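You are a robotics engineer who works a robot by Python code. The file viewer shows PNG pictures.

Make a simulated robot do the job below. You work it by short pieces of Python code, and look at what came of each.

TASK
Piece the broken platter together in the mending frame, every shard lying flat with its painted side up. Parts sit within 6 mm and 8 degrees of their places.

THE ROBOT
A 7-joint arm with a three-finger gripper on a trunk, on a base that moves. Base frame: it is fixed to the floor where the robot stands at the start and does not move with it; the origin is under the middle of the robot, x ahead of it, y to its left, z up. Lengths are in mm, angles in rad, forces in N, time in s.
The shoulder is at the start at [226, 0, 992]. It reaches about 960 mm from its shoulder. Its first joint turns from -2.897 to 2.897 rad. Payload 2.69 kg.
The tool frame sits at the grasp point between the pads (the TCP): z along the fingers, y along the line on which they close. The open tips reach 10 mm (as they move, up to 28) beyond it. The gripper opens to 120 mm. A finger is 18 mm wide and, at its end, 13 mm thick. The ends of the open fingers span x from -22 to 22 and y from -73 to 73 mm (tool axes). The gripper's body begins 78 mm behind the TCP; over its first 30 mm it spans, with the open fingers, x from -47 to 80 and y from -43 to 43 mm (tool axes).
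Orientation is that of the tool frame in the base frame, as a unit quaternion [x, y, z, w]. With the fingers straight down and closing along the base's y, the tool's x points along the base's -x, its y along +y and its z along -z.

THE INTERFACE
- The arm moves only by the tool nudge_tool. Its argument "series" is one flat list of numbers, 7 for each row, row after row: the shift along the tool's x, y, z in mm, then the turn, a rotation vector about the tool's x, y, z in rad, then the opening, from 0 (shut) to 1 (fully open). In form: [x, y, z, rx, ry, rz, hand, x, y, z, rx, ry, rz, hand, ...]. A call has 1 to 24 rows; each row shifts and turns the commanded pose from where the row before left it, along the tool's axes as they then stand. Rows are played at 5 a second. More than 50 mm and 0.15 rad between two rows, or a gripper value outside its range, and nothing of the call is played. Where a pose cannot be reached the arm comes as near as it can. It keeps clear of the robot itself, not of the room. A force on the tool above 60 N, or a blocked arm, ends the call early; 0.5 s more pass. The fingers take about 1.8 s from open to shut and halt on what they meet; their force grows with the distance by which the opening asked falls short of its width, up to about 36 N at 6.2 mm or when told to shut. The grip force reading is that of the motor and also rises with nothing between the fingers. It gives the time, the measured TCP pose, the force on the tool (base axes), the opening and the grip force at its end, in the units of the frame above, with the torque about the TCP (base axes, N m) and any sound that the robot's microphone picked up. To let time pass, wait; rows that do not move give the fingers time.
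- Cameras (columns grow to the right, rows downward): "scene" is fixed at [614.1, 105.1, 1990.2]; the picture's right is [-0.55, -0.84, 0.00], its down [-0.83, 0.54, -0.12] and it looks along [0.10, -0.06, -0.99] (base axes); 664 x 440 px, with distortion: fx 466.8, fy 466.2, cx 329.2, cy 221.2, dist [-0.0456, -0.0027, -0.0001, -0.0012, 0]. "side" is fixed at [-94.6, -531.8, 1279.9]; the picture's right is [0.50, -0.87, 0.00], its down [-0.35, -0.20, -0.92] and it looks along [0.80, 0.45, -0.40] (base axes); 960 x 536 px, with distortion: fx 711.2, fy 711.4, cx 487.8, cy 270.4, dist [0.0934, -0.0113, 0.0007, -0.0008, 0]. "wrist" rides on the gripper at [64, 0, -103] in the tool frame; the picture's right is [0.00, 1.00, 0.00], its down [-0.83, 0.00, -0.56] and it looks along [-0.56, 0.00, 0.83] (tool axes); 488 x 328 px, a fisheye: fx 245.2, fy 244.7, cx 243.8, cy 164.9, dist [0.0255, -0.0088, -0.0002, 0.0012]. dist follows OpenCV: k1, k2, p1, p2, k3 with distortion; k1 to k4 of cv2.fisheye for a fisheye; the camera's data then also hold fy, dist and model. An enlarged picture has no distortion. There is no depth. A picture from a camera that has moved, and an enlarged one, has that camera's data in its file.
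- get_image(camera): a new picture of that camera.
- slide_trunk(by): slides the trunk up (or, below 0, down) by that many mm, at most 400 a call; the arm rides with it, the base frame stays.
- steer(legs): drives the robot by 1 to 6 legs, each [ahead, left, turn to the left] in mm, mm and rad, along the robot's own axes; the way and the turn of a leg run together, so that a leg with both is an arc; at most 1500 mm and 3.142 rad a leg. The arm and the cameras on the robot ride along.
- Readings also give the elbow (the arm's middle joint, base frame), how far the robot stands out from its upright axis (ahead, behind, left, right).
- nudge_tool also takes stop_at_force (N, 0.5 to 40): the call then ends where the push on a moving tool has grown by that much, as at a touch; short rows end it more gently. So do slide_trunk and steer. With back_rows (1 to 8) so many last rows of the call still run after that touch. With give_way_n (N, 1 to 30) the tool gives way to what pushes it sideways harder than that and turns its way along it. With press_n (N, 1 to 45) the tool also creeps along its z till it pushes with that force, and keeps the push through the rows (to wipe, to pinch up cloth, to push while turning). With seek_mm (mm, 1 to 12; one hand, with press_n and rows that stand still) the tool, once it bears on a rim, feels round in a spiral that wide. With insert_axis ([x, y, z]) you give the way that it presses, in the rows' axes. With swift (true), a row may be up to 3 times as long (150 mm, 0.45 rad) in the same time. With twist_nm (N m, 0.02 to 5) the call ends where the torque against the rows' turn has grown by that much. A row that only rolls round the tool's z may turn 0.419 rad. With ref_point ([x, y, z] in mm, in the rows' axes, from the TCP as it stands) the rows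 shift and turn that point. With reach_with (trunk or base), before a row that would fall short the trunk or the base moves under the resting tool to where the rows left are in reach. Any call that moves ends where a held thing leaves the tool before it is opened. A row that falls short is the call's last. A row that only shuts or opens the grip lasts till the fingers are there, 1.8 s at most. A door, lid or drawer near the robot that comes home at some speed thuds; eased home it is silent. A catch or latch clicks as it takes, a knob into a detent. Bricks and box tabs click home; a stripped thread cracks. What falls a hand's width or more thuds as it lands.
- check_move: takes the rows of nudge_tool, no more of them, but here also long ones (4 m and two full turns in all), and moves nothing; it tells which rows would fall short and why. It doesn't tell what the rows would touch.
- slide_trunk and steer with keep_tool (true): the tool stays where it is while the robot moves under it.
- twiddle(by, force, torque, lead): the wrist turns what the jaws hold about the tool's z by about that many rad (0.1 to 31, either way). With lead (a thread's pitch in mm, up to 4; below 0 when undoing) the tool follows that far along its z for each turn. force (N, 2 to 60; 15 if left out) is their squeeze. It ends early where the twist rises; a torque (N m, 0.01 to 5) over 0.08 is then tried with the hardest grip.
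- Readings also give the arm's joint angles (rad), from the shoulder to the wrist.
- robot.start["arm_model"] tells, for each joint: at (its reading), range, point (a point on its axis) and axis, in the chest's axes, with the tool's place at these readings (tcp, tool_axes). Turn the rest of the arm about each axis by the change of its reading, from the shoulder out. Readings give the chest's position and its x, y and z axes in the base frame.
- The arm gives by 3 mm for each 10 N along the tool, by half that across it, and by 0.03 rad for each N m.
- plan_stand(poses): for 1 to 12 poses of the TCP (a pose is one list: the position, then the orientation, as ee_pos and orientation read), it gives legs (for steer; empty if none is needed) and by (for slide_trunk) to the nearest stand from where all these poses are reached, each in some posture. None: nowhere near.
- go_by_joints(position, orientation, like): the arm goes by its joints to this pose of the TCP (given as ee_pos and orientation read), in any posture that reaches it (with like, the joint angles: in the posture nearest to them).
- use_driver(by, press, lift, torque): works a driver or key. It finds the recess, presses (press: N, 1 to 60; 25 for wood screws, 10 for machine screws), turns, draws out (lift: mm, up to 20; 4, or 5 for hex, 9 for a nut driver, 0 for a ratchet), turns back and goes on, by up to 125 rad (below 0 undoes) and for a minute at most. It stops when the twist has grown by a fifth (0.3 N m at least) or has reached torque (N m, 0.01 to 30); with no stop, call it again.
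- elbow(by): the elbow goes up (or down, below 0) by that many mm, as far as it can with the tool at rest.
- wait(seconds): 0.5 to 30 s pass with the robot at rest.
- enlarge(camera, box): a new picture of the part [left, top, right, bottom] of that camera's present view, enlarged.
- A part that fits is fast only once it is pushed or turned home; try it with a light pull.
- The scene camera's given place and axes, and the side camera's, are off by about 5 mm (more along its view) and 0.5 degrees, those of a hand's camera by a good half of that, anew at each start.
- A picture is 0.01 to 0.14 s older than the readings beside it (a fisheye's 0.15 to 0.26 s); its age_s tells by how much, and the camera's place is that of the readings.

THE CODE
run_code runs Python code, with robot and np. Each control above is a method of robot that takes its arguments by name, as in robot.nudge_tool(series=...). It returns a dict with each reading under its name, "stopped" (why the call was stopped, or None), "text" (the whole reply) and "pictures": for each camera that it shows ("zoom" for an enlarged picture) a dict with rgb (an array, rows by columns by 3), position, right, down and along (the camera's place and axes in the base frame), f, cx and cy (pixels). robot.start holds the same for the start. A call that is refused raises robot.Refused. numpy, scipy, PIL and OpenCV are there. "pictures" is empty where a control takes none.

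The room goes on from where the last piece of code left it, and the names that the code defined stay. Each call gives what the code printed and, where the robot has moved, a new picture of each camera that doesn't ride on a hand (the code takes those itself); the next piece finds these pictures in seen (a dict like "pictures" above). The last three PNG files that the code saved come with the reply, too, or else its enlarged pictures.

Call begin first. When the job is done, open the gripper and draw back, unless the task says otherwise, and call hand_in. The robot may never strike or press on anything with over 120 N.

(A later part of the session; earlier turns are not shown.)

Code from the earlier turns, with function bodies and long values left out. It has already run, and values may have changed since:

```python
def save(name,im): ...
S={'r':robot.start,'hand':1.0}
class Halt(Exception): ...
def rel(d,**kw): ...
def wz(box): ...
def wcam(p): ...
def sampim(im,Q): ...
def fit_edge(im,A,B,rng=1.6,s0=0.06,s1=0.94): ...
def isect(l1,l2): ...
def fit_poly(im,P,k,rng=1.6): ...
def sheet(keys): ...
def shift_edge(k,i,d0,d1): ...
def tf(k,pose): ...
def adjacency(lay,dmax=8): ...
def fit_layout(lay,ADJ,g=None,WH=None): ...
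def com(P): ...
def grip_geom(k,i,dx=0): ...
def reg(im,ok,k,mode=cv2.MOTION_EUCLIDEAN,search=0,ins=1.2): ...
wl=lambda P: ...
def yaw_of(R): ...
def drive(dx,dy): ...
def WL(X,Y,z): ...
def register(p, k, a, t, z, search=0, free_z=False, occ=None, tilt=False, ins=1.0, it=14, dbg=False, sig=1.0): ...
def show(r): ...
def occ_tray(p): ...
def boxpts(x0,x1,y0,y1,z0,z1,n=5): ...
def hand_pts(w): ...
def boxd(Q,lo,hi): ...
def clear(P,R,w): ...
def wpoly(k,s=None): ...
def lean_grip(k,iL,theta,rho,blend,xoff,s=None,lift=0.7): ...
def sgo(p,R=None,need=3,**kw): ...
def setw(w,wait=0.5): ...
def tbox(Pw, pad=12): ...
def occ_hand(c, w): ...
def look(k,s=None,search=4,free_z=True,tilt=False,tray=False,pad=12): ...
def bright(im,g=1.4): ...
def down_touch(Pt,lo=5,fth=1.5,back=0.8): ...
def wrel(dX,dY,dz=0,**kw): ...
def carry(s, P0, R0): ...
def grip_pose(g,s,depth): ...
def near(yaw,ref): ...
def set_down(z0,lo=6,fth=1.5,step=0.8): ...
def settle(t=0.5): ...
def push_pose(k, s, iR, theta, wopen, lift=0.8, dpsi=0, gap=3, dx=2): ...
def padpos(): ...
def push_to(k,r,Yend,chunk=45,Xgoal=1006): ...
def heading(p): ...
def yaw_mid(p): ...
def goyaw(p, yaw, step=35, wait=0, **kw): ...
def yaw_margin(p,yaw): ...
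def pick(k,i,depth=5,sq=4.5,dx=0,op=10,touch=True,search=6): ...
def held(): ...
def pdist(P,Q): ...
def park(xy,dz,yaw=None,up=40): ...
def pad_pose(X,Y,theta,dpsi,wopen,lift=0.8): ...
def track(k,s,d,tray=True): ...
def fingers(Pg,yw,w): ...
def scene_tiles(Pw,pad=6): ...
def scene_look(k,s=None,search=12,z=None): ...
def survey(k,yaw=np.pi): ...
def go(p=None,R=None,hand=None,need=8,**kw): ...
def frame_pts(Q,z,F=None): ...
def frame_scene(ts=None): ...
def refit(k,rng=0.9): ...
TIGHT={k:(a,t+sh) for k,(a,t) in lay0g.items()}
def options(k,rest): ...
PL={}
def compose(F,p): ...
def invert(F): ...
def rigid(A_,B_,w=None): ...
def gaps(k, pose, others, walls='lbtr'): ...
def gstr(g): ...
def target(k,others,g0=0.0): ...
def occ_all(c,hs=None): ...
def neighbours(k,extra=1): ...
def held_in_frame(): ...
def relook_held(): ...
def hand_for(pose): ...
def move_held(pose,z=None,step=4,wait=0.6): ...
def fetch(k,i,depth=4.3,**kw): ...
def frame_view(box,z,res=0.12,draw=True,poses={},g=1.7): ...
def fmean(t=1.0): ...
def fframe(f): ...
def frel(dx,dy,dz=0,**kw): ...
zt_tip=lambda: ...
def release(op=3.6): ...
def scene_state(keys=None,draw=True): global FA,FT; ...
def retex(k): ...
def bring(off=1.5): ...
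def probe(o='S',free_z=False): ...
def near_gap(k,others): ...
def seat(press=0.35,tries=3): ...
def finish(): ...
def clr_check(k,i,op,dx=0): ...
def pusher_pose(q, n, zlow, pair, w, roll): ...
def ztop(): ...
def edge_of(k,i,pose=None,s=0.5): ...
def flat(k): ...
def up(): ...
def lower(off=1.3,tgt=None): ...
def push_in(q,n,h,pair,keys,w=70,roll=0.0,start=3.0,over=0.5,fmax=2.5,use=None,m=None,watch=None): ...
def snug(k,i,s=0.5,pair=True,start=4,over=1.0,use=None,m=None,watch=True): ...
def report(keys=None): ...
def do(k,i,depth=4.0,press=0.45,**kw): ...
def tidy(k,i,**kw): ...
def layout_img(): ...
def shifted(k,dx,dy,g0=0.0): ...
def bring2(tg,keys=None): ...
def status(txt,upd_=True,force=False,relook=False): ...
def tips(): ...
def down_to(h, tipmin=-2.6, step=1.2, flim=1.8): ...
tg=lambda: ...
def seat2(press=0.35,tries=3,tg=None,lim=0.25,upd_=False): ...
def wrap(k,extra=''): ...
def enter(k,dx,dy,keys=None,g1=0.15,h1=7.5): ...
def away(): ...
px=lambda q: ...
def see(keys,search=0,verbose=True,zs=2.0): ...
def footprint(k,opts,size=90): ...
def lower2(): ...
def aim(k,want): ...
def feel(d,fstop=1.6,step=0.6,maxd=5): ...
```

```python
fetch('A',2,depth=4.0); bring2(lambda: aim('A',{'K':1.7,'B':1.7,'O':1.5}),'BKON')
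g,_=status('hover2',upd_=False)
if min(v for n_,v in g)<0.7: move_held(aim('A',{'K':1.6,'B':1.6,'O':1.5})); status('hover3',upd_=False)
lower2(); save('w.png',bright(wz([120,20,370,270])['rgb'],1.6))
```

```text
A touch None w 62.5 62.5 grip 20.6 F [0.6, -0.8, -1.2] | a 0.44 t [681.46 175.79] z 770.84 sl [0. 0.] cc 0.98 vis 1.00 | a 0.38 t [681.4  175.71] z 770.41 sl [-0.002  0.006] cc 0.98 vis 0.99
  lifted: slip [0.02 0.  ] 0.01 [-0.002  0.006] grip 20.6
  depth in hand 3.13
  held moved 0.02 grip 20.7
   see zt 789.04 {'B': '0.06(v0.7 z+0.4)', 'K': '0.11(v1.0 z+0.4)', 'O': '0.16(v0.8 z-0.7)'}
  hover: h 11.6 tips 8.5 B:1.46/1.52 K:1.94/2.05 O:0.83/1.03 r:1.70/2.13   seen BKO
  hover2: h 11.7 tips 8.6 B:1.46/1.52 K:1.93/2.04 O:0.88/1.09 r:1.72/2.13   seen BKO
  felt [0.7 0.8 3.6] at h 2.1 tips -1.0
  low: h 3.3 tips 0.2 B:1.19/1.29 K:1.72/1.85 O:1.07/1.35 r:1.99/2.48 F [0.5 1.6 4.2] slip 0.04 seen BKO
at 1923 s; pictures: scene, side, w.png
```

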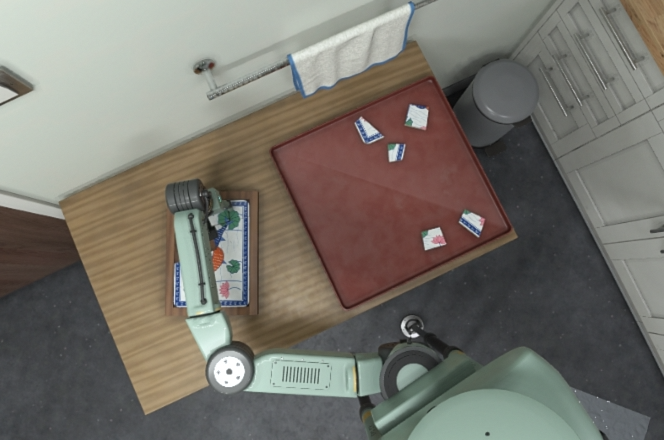

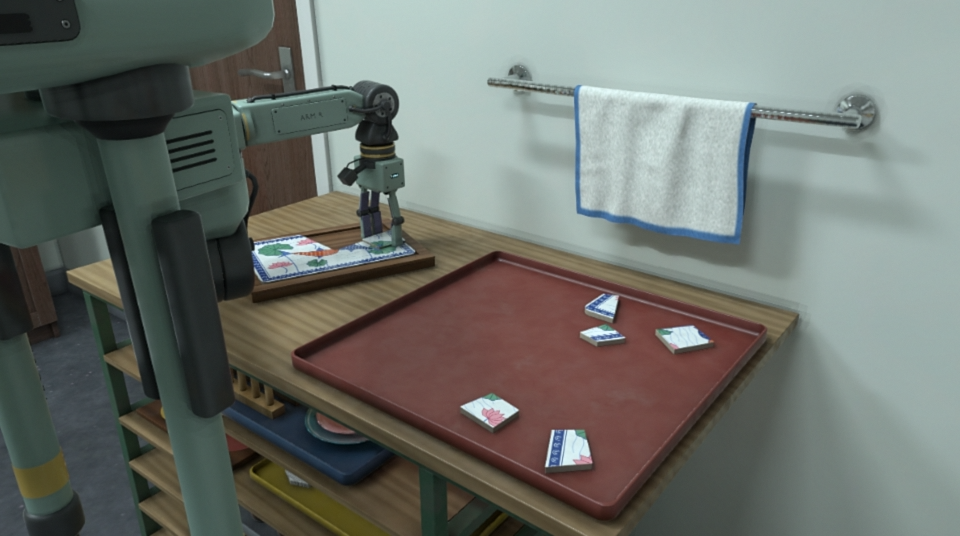

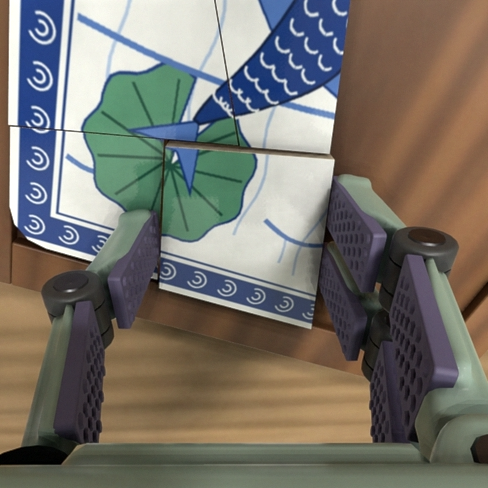

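```python
rel([0,0,0.6]); S['keys']='BKN'
tg=lambda:(TIGHT['A'][0],TIGHT['A'][1]+[-0.45,-0.4])
for i in range(3):
    move_held(tg(),step=1.0); g,f=status('seat',upd_=False,force=True,relook=True); d=held_in_frame()[1]-TIGHT['A'][1]; print('   off tight',np.round(d,2))
    if d.max()<0.1 or np.hypot(*f[:2])>4.0: break
finish(); wrap('A','N')
```

```text
seat: h 3.7 tips 0.6 B:0.26/0.25 K:0.33/0.29 O:-0.63/-0.98 r:2.85/2.65 F [1.6 3.1 4. ] slip 0.01 seen BK
   off tight [ 0.11 -0.13]
  seat: h 3.4 tips 0.3 B:0.24/0.23 K:0.35/0.28 O:-0.68/-1.06 r:2.87/2.64 F [5.1 2.8 4.5] slip 0.01 seen BK
   off tight [ 0.1 -0.2]
  released A shift [0.13 0.37] turn 0.31 z-zt -0.55 slope [-0.006  0.003] cc 0.97
  frame -0.01 deg [-0.12 -0.03] cc 0.99 | changes {'B': 0.43, 'K': 0.13, 'O': 0.69, 'N': 0.17, 'A': 0.98}
    B K:0.52/0.51 N:0.08/-0.00 | off tight [-0.55  0.36] 0.02
    K N:-0.12/-0.08 b:-0.04/-0.01 | off tight [-0.47 -0.08] 0.05
    O K:0.05/0.05 b:-0.02/0.06 r:3.38/3.47 | off tight [-0.48  0.02] 0.08
    N F:-0.60/-0.49 b:-0.22/-0.12 | off tight [-0.38 -0.08] 0.06
    A B:-0.05/0.11 K:0.21/0.32 O:0.01/0.33 r:3.12/3.62 | off tight [-0.42  0.17] 0.40
at 1937 s; pictures: scene, side, state.png
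```

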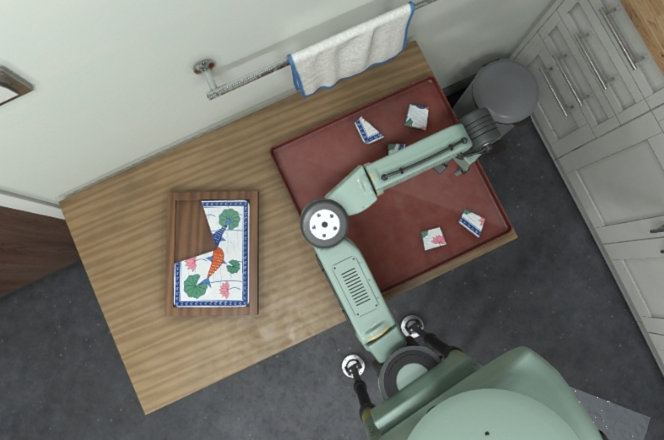

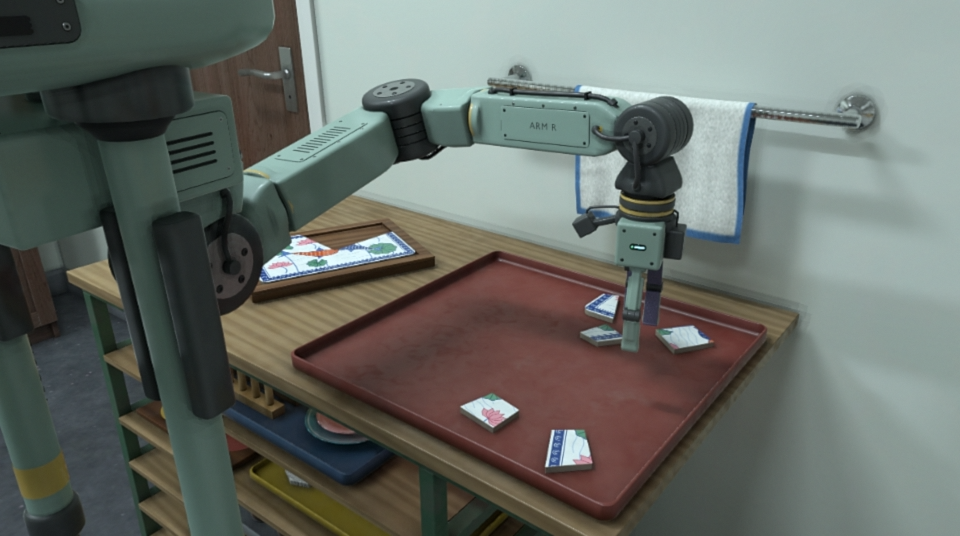

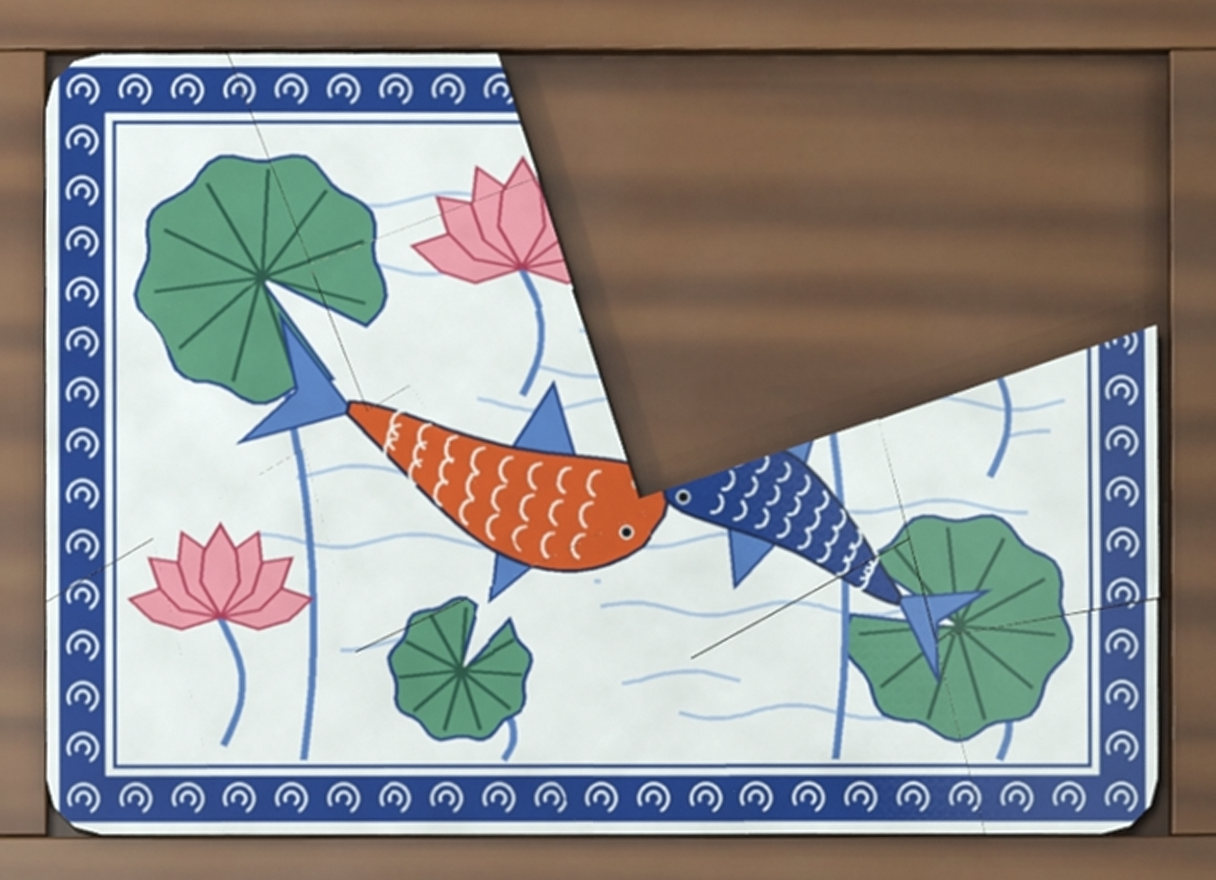

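```python
scene_state(draw=False); fetch('G',0,depth=4.0); bring2(lambda: target('G',PL,1.5),'MIBNT'); lower2(); save('w.png',bright(wz([120,20,370,270])['rgb'],1.6))
```

```text
frame -0.01 deg [-0.12 -0.03] cc 0.99 | changes {'S': 0.04, 'E': 0.43, 'F': 0.31, 'N': 0.0, 'T': 0.43, 'M': 0.3, 'J': 0.22, 'D': 0.31, 'I': 0.32, 'P': 0.31, 'L': 0.05, 'K': 0.0, 'B': 0.0, 'O': 0.0, 'A': 0.0}
G touch None w 62.6 62.3 grip 21.0 F [-0.6, -0.7, 1.4] | a -0.14 t [ 840.87 -326.59] z 775.05 sl [0. 0.] cc 0.92 vis 1.00 | a -0.03 t [ 841.24 -326.33] z 775.14 sl [-0.003 -0.001] cc 0.90 vis 0.98
  lifted: slip [ 0.01 -0.  ] -0.05 [-0.003 -0.002] grip 20.8
  depth in hand 3.90
  held moved 0.01 grip 20.6
   see zt 787.29 {'M': '0.11(v1.0 z+0.0)', 'I': '0.06(v0.8 z+0.3)', 'B': '0.21(v0.5 z-0.9)', 'N': '0.26(v1.0 z-0.8)', 'T': '0.16(v0.7 z+0.2)'}
  hover: h 11.8 tips 7.9 B:1.57/1.77 I:0.92/0.89 M:1.30/1.09   seen MIBNT
  felt [-1.   0.8  3.5] at h 3.4 tips -0.5
  low: h 4.1 tips 0.2 B:1.66/1.80 I:1.02/0.99 M:1.40/1.19 F [-1.2  0.4  3. ] slip 0.02 seen MIBNT
at 1977 s; pictures: scene, side, w.png
```

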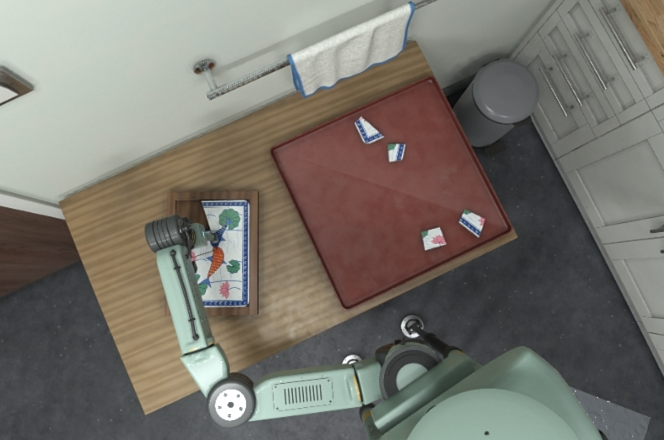

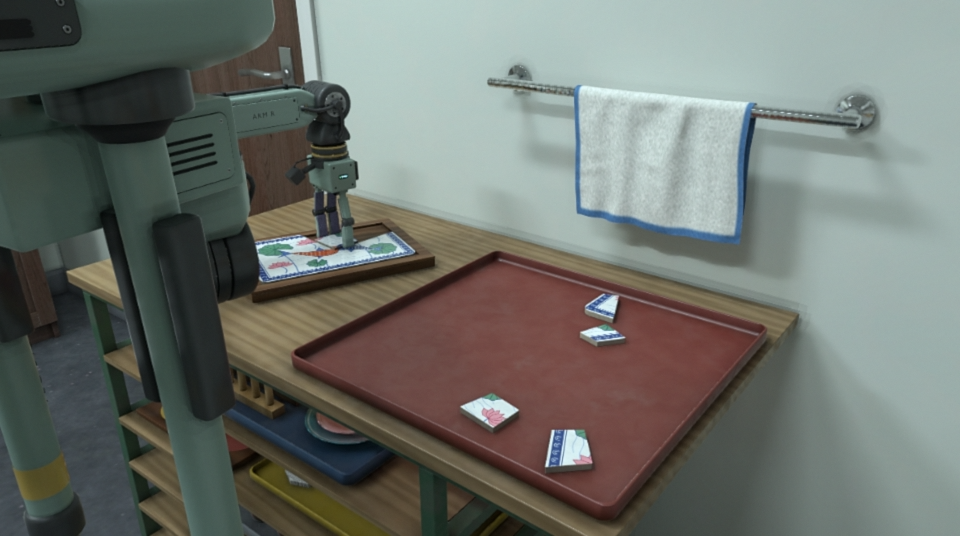

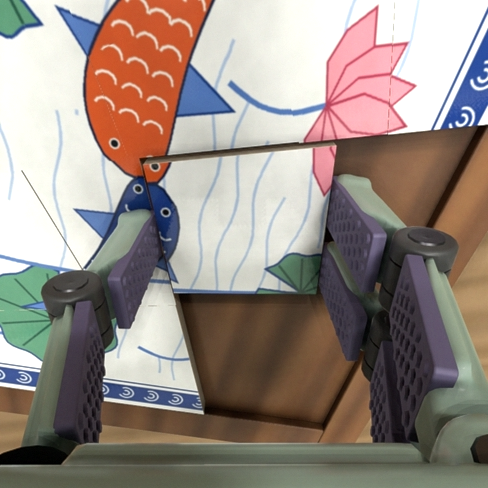

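```python
def home(dx=-0.4,dy=-0.5,lim=(0.15,0.0),fmax=3.5,n=3):
    k=S['held']['k']
    for i in range(n):
        move_held((TIGHT[k][0],TIGHT[k][1]+[dx,dy]),step=1.0); g,f=status('seat',upd_=False,force=True,relook=True); p=held_in_frame(); d=p[1]-TIGHT[k][1]; print('   off tight',np.round(d,2),'%.2f'%np.degrees((p[0]-TIGHT[k][0]+np.pi)%(2*np.pi)-np.pi))
        if (d<lim).all() or np.hypot(*f[:2])>fmax: break
rel([0,0,0.4]); S['keys']='MINT'; home(); finish(); wrap('G','A')
```

```text
seat: h 4.0 tips 0.1 B:-0.75/-0.40 I:-0.15/-0.14 M:0.06/-0.11 F [1.  1.7 0.8] slip 0.01 seen MINT
   off tight [-0.4  -0.24] -0.20
  released G shift [0.32 1.35] turn 0.28 z-zt -0.44 slope [-0.007  0.003] cc 0.96
  frame -0.01 deg [-0.13 -0.03] cc 0.99 | changes {'B': 0.49, 'I': 0.23, 'M': 0.07, 'T': 0.01, 'A': 0.01, 'G': 0.5}
    B K:0.05/-0.00 N:0.10/-0.00 | off tight [-0.39 -0.11] -0.01
    I D:-0.05/0.38 M:0.12/-0.03 T:0.44/0.36 | off tight [-0.09  0.01] -0.46
    M N:-0.13/-0.27 T:-0.03/-0.22 | off tight [-0.32 -0.2 ] -0.14
    T E:0.24/0.32 F:0.28/0.28 N:-0.03/-0.06 | off tight [-0.05 -0.05] 0.00
    A B:-0.11/0.07 K:0.21/0.32 O:0.00/0.32 r:3.12/3.62 | off tight [-0.42  0.17] 0.40
    G B:0.13/0.16 I:-0.05/-0.00 M:0.30/0.40 | off tight [-0.21  0.07] 0.12
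at 1988 s; pictures: scene, side, state.png
```

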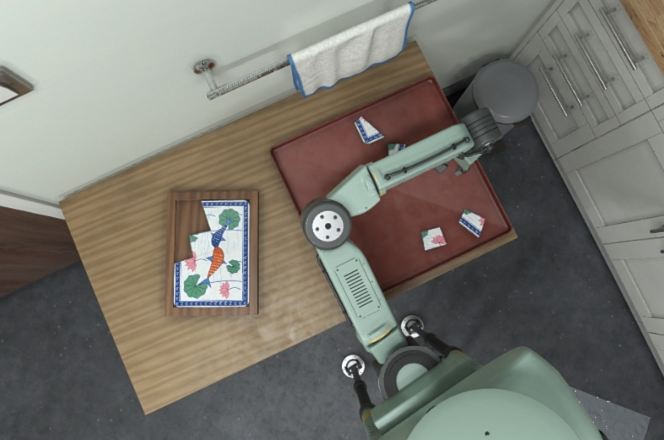

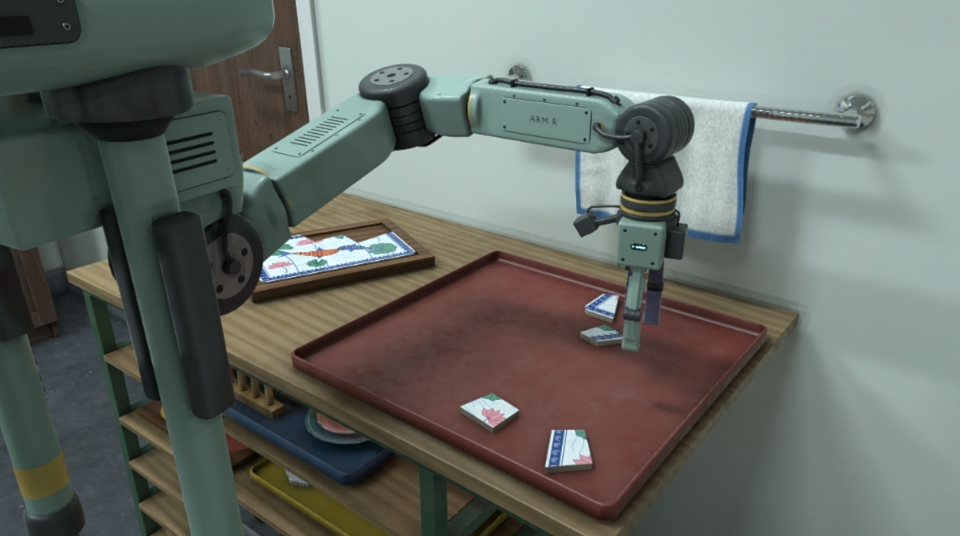

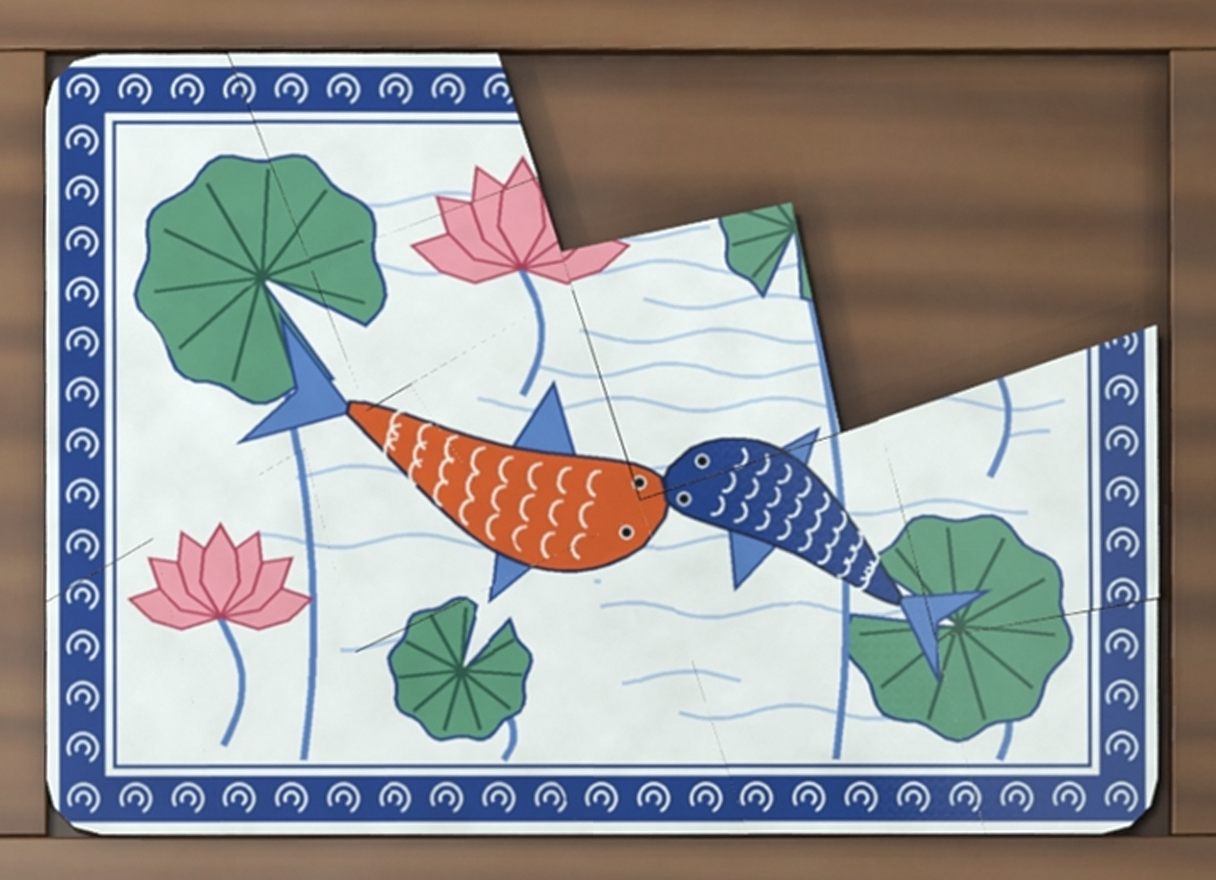

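```python
print(clr_check('R',1,10)); fetch('R',1,depth=4.0); enter('R',1.2,2.2,'GMI'); save('w.png',bright(wz([120,20,370,270])['rgb'],1.6))
```

```text
(np.float64(45.0), np.float64(3.0))
R touch None w 62.5 62.4 grip 21.1 F [-0.1, 0.5, -0.6] | a 0.33 t [ 522.27 -283.83] z 773.60 sl [0. 0.] cc 0.88 vis 1.00 | a 0.09 t [ 522.15 -283.58] z 774.34 sl [ 0.007 -0.   ] cc 0.88 vis 0.98
  lifted: slip [-0.01 -0.02] 0.1 [ 0.006 -0.   ] grip 20.7
  depth in hand 4.49
  held moved 0.03 grip 20.4
   see zt 786.01 {'G': '0.06(v0.9 z+0.1)', 'I': '0.06(v0.7 z-0.1)'}
  hover: h 11.1 tips 6.6 G:1.44/1.51 I:1.43/1.32 L:1.23/1.37 t:-0.09/-0.23   seen GMI
  stage 1: h 7.5 tips 3.0 G:1.19/1.28 I:2.43/2.33 L:2.25/2.40 t:-0.09/-0.22   seen GMI
  against: h 7.9 tips 3.4 G:0.44/0.09 I:0.18/-0.10 L:-0.13/-0.24 t:1.15/1.54 F [0.5 0.5 0.9]  seen GMI
  felt [0.2 1.3 2.7] at h 4.3 tips -0.2
  low: h 4.8 tips 0.3 G:0.18/0.06 I:-0.01/-0.27 L:-0.37/-0.54 t:1.40/1.93 F [0.5 0.8 2.7] slip 0.03 seen GMI
at 2033 s; pictures: scene, side, w.png
```

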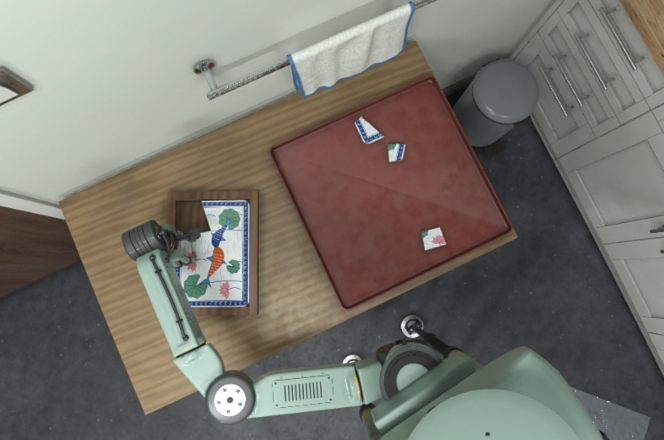

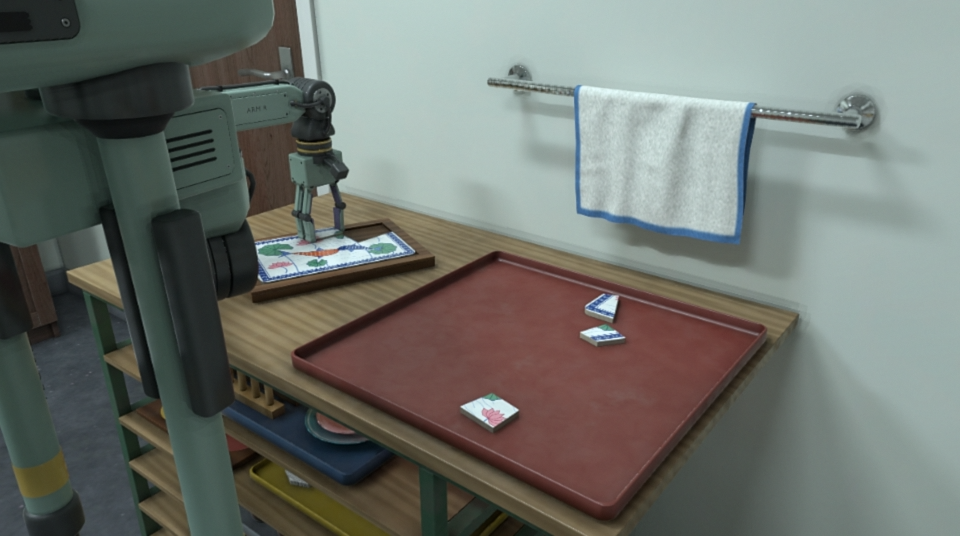

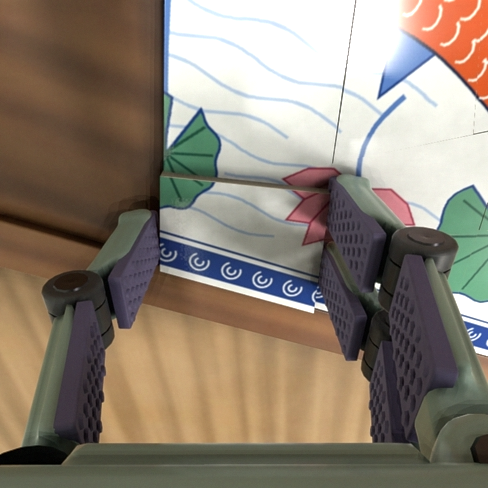

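```python
seat2(0.3,tries=1); finish(); wrap('R')
```

```text
seat: h 4.9 tips 0.4 G:0.06/0.17 I:-0.08/-0.21 L:-0.35/-0.38 t:1.52/1.74 F [0.5 0.8 3.8] slip 0.01 seen GMI
  released R shift [0.43 0.71] turn 0.01 z-zt -0.03 slope [ 0.008 -0.007] cc 0.97
  frame -0.01 deg [-0.13 -0.03] cc 0.99 | changes {'G': 0.52, 'I': 0.2, 'L': 0.26, 'M': 0.24, 'R': 0.39}
    G B:-0.30/-0.20 I:-0.13/-0.11 M:0.51/0.55 | off tight [ 0.07 -0.25] 0.04
    I D:0.27/0.66 M:0.08/-0.02 T:0.40/0.33 | off tight [0.17 0.16] -0.40
    L I:0.24/-0.23 P:-0.17/-0.02 t:1.50/1.59 | off tight [0.05 0.09] 0.13
    M N:-0.12/-0.26 T:-0.03/-0.23 | off tight [-0.33 -0.2 ] -0.14
    R G:0.19/0.31 I:-0.24/-0.28 L:-0.22/0.02 t:1.77/1.57 | off tight [ 0.01 -0.06] -0.12
at 2044 s; pictures: scene, side, state.png
```

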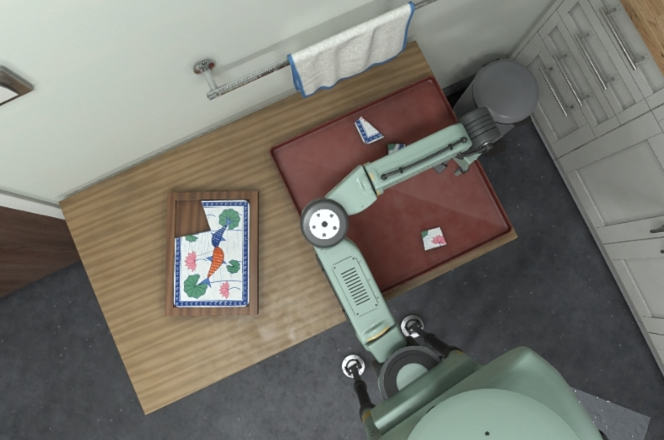

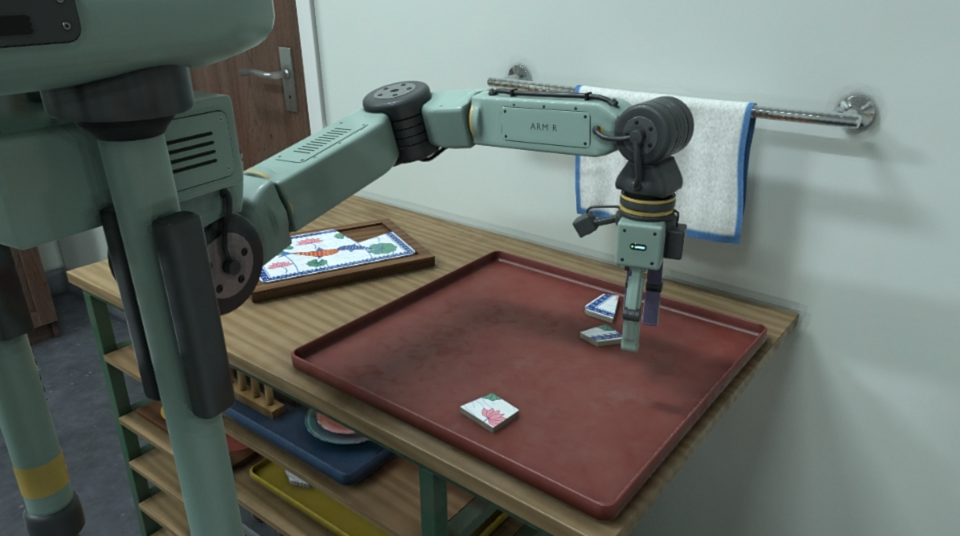

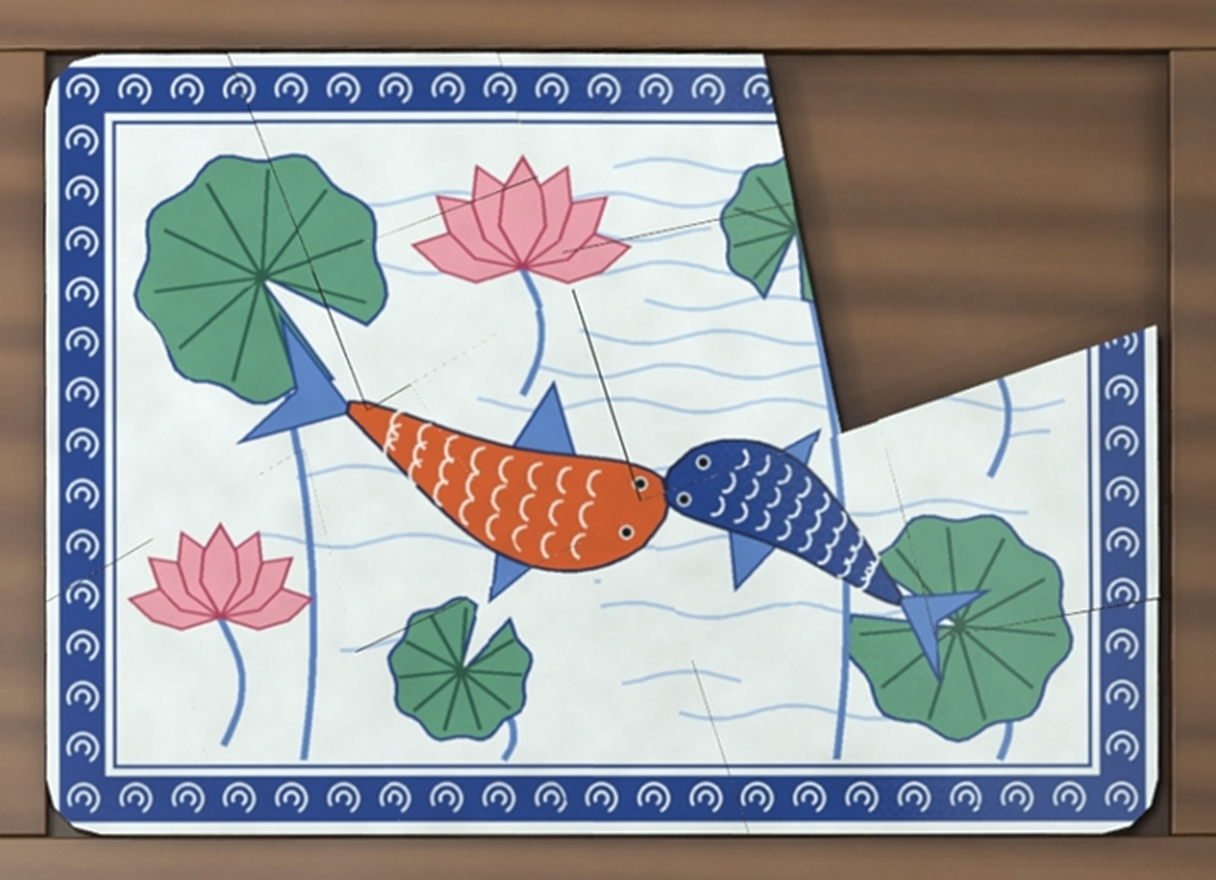

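```python
fetch('Q',2,depth=4.0); bring2(lambda: target('Q',PL,1.5),'GBARM'); lower2()
rel([0,0,0.4]); S['keys']='GBRM'; home(); finish(); wrap('Q','R')
```

```text
Q touch None w 48.2 48.0 grip 20.9 F [0.0, 0.1, -0.2] | a -0.30 t [ 543.3  -172.08] z 776.03 sl [0. 0.] cc 0.97 vis 1.00 | a 0.08 t [ 543.09 -172.28] z 776.47 sl [0.015 0.015] cc 0.95 vis 0.98
  lifted: slip [0.07 0.01] 0.22 [0.015 0.014] grip 20.3
  depth in hand 3.73
  held moved 0.12 grip 20.2
   see zt 787.55 {'G': '0.17(v1.0 z+0.0)', 'B': '0.27(v1.0 z+0.1)', 'A': '0.28(v0.6 z-0.3)', 'R': '0.19(v1.0 z-0.6)'}
  hover: h 11.1 tips 7.4 A:1.74/1.65 B:2.00/1.87 G:1.27/1.25   seen GBAR
  felt [ 0.2 -0.   2.6] at h 2.7 tips -1.0
  low: h 3.8 tips 0.1 A:1.41/1.29 B:1.74/1.62 G:1.84/1.82 F [ 0.8 -0.2  2.8] slip 0.04 seen GBAR
  seat: h 3.6 tips -0.1 A:-0.06/0.03 B:0.22/0.20 G:0.05/0.54 F [1.3 1.3 3. ] slip 0.01 seen GBR
   off tight [-0.06  0.13] 0.12
  seat: h 3.5 tips -0.2 A:-0.08/-0.02 B:0.14/0.12 G:0.11/0.51 F [3.8 2.6 2.7] slip 0.01 seen GBR
   off tight [-0.1   0.08] 0.15
  released Q shift [-0.42  0.23] turn -0.43 z-zt 0.20 slope [-0.024  0.008] cc 0.96
  frame -0.01 deg [-0.15 -0.03] cc 0.99 | changes {'A': 0.41, 'B': 0.14, 'G': 0.47, 'R': 0.01, 'Q': 0.69}
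    A B:-0.10/-0.08 K:0.05/0.06 O:-0.15/-0.05 r:3.29/3.52 | off tight [-0.49 -0.12] 0.17
    B K:-0.09/-0.05 N:0.05/0.01 | off tight [-0.38 -0.2 ] 0.06
    G B:-0.22/0.04 I:-0.47/-0.47 M:0.14/0.09 | off tight [-0.33 -0.33] -0.06
    R G:0.23/0.24 I:-0.24/-0.28 L:-0.22/0.02 t:1.78/1.57 | off tight [ 0.02 -0.06] -0.12
    Q A:0.11/0.58 B:0.69/0.76 G:-0.23/0.57 | off tight [-0.39  0.2 ] -0.56
at 2095 s; pictures: scene, side, state.png
```

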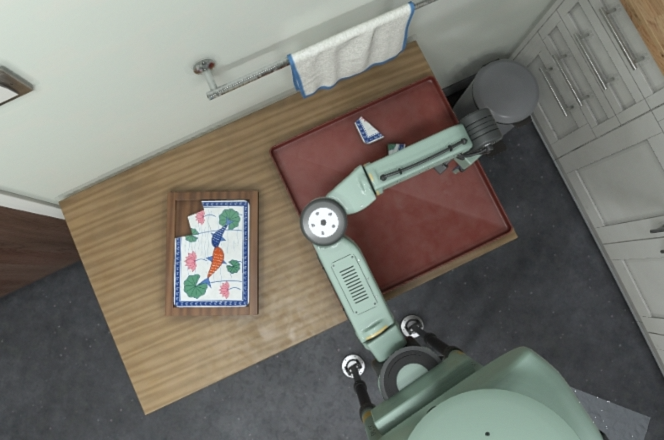

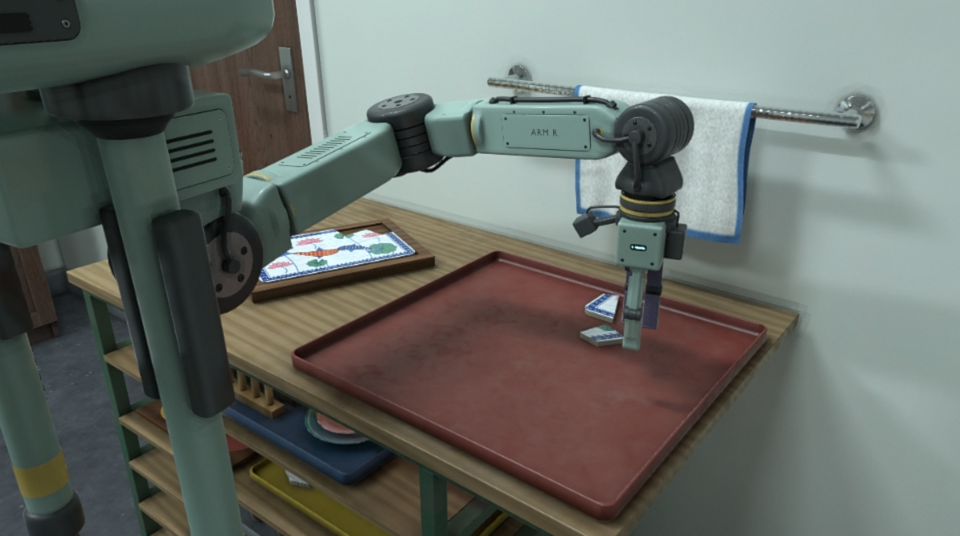

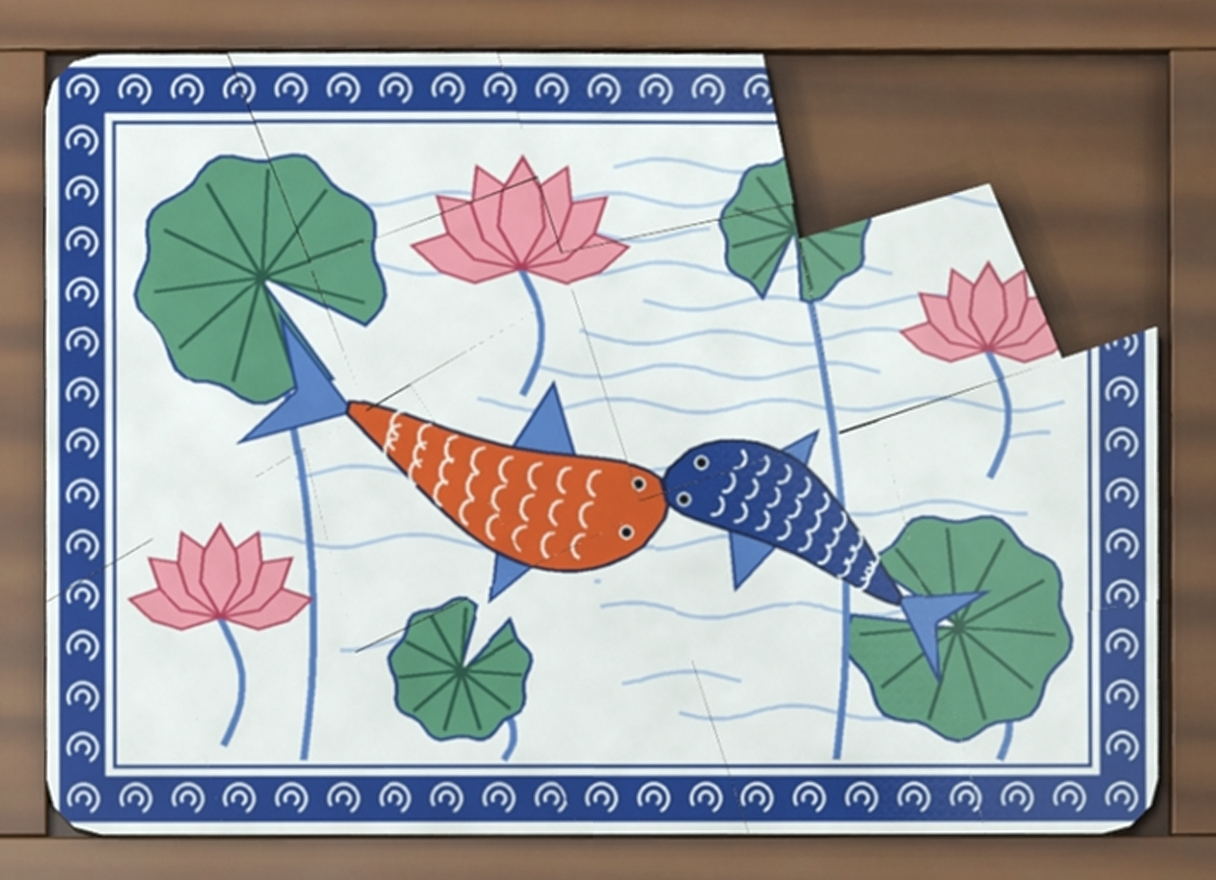

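```python
print(clr_check('H',2,10)); fetch('H',2,depth=4.0); bring2(lambda: shifted('H',1.5,2.2),'QGRBA')
if down_to(7.4): raise Halt('touched')
status('stage 1',force=True); S['keys']='GBAR'; home(dx=-0.1,dy=-0.35,lim=(0.4,0.1),fmax=2.5)
S['keys']='QGBAR'; status('stage 2'); save('w.png',bright(wz([120,20,370,270])['rgb'],1.6))
```

```text
(np.float64(13.8), np.float64(96.9))
scene view poor a 0.49 t [ 789.35 -221.43] z 774.70 sl [0. 0.] cc 0.56 vis 1.00
H touch None w 46.9 46.9 grip 20.9 F [1.1, -0.4, 0.1] | a 0.24 t [ 788.83 -221.36] z 774.60 sl [0. 0.] cc 0.99 vis 1.00 | a 0.31 t [ 788.65 -221.55] z 774.84 sl [ 0.001 -0.   ] cc 0.98 vis 0.98
  lifted: slip [-0.   -0.01] 0.01 [ 0.001 -0.   ] grip 20.7
  depth in hand 4.15
  held moved 0.06 grip 20.6
   see zt 787.26 {'Q': '0.06(v1.0 z-0.1)', 'G': '0.22(v1.0 z-0.3)', 'A': '0.09(v0.5 z+0.5)'}
  hover: h 11.3 tips 7.2 G:2.01/2.03 Q:1.88/1.84 R:1.62/1.48 t:-0.62/-0.93   seen QGRA
  stage 1: h 7.8 tips 3.7 G:3.06/3.07 Q:1.57/1.53 R:2.70/2.56 t:-0.61/-0.92 F [ 0.9 -0.1  0.3]  seen QGRA
  seat: h 6.9 tips 2.8 G:-0.11/-0.13 Q:-0.22/-0.01 R:-0.60/-0.54 t:1.84/1.75 F [ 0.6  2.  -0.7] slip 0.03 seen GBA
   off tight [-0.52 -0.08] -0.06
  stage 2: h 7.1 tips 2.9 G:-0.05/-0.08 Q:0.33/0.12 R:-0.69/-0.61 t:1.74/1.69   seen QGBA
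at 2129 s; pictures: scene, side, w.png
```

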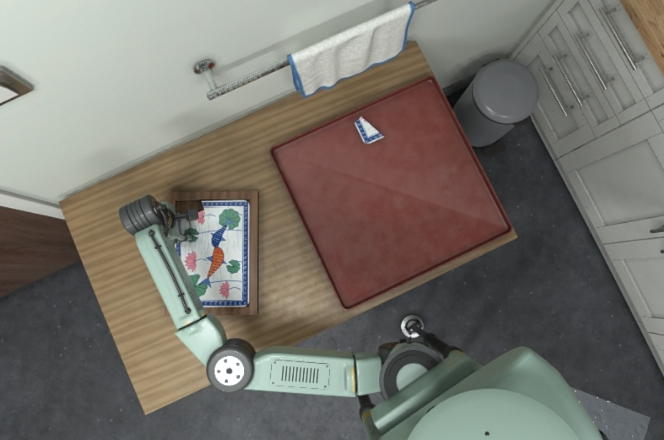

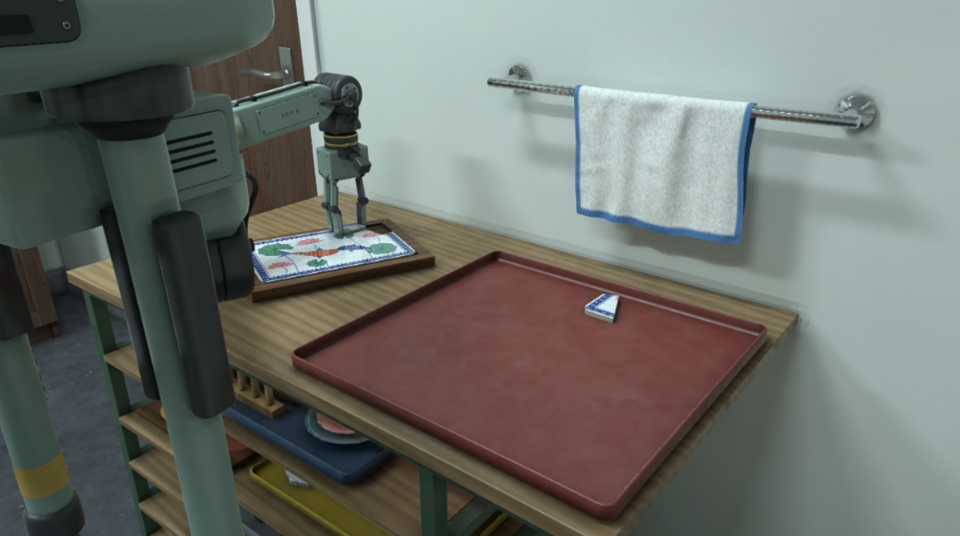

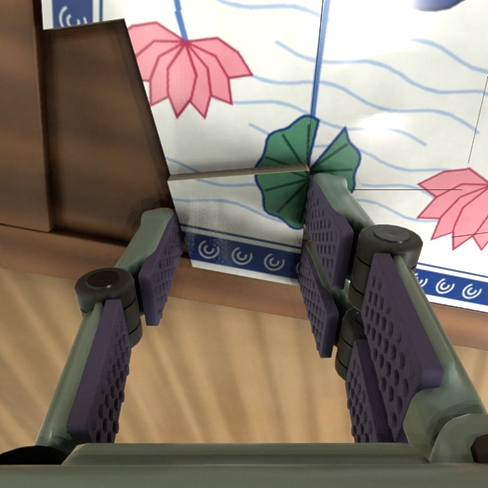

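```python
frel(0.1,0.3); lower2(); finish(); wrap('H','A')
```

```text
felt [ 0.2 -0.2  2.5] at h 2.4 tips -1.8
  low: h 4.0 tips -0.1 G:-0.11/-0.12 Q:0.38/0.12 R:-0.66/-0.62 t:1.71/1.60 F [0.1 0.6 2.9] slip 0.02 seen QGBA
  released H shift [0.37 0.45] turn 0.41 z-zt -0.39 slope [ 0.003 -0.007] cc 0.94
  frame -0.01 deg [-0.15 -0.03] cc 0.99 | changes {'G': 0.22, 'Q': 0.2, 'R': 0.28, 'A': 0.31, 'H': 0.61}
    G B:-0.34/0.02 I:-0.46/-0.45 M:0.16/0.09 | off tight [-0.32 -0.32] -0.06
    Q A:0.08/0.03 B:-0.01/-0.01 G:0.09/0.48 | off tight [-0.23 -0.15] -0.09
    R G:0.27/0.28 I:-0.50/-0.54 L:-0.48/-0.23 t:1.79/1.57 | off tight [-0.26 -0.07] -0.13
    A B:0.28/0.15 K:0.12/0.07 O:-0.15/-0.20 r:3.26/3.30 | off tight [-0.39 -0.18] 0.01
    H G:0.34/0.31 Q:-0.01/-0.10 R:0.03/0.16 t:2.01/2.00 | off tight [-0.07 -0.28] 0.03
at 2145 s; pictures: scene, side, state.png
```

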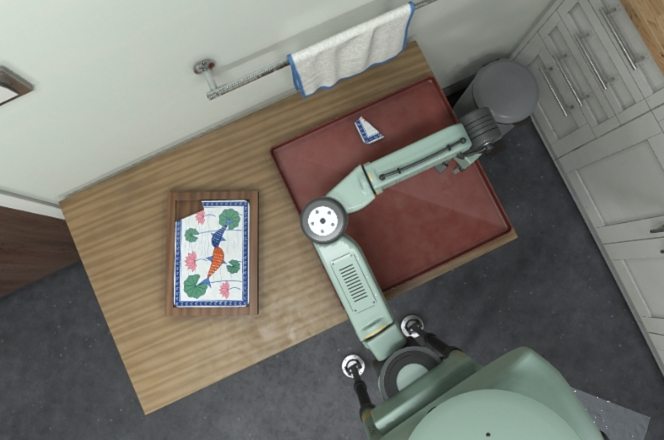

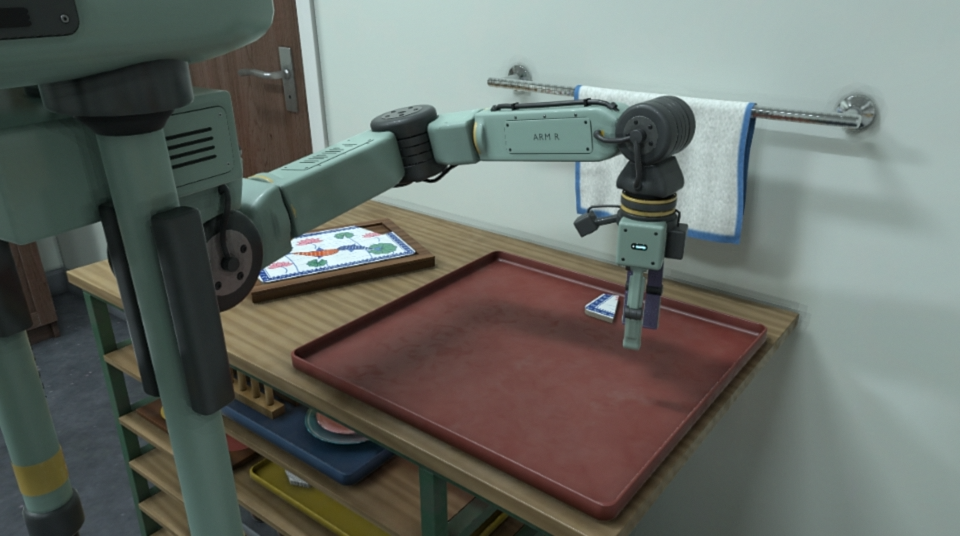

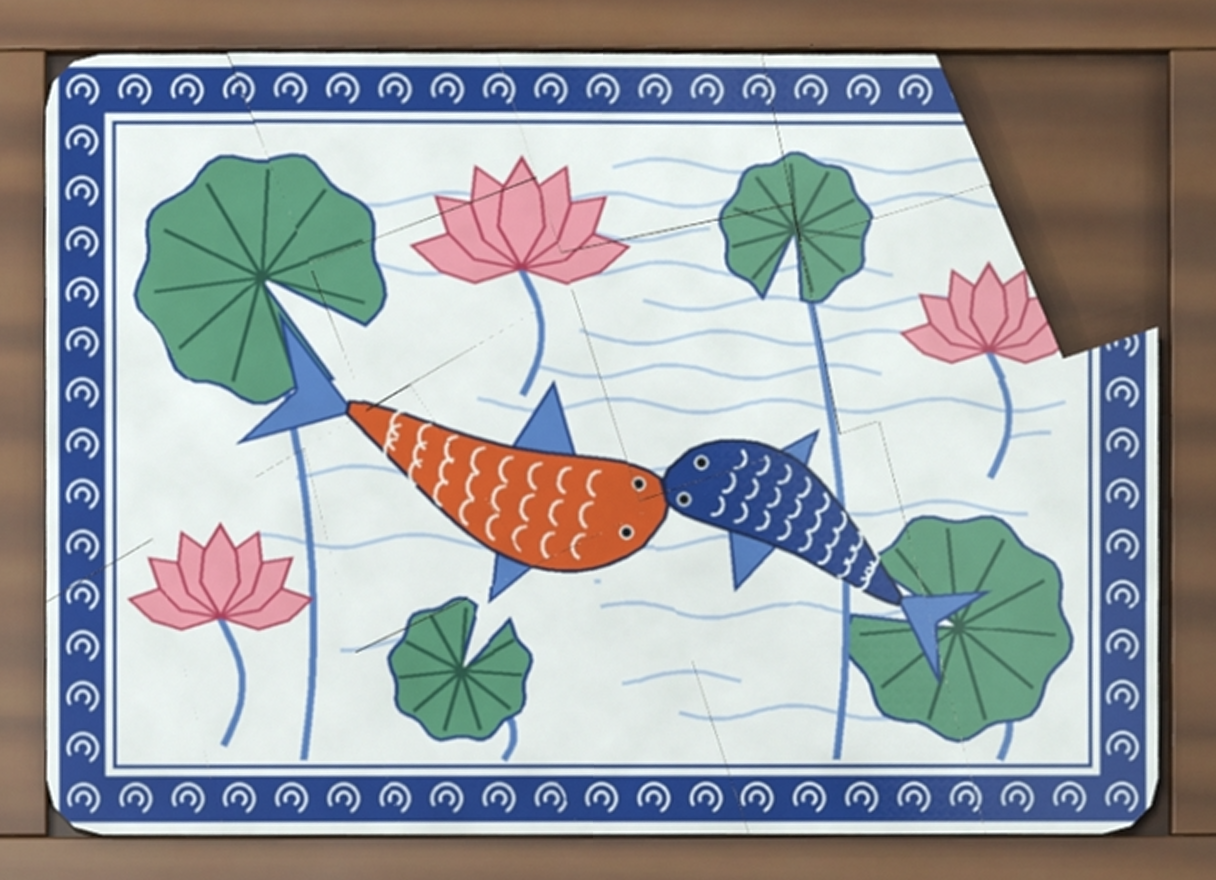

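```python
g=grip_geom('C',3); print(g,clr_check('C',3,10)); fetch('C',3,depth=4.2); save('w.png',bright(S['pic']['rgb'],1.7))
```

```text
{'k': 'C', 'i': 3, 'c': array([-0.9425, -2.3875]), 'a': np.float64(-3.0425987177117353), 'w': np.float64(44.98607479251225), 'phi': np.float64(-22.903559740578693), 'm': np.float64(21.843847757831625), 'm2': np.float64(25.829980758814145), 'off': np.float64(-3.166401914534866), 'cost': np.float64(11.501700444649806)} (99, np.float64(31.4))
C touch None w 45.0 44.8 grip 19.9 F [0.1, -0.1, 0.4] | a -14.64 t [ 884.57 -187.48] z 773.80 sl [0. 0.] cc 0.97 vis 1.00 | a -14.50 t [ 884.4  -187.58] z 773.51 sl [-0.009  0.012] cc 0.96 vis 0.99
  lifted: slip [0.   0.01] 0.02 [-0.009  0.012] grip 19.9
  depth in hand 3.76
at 2157 s; pictures: scene, side, w.png
```

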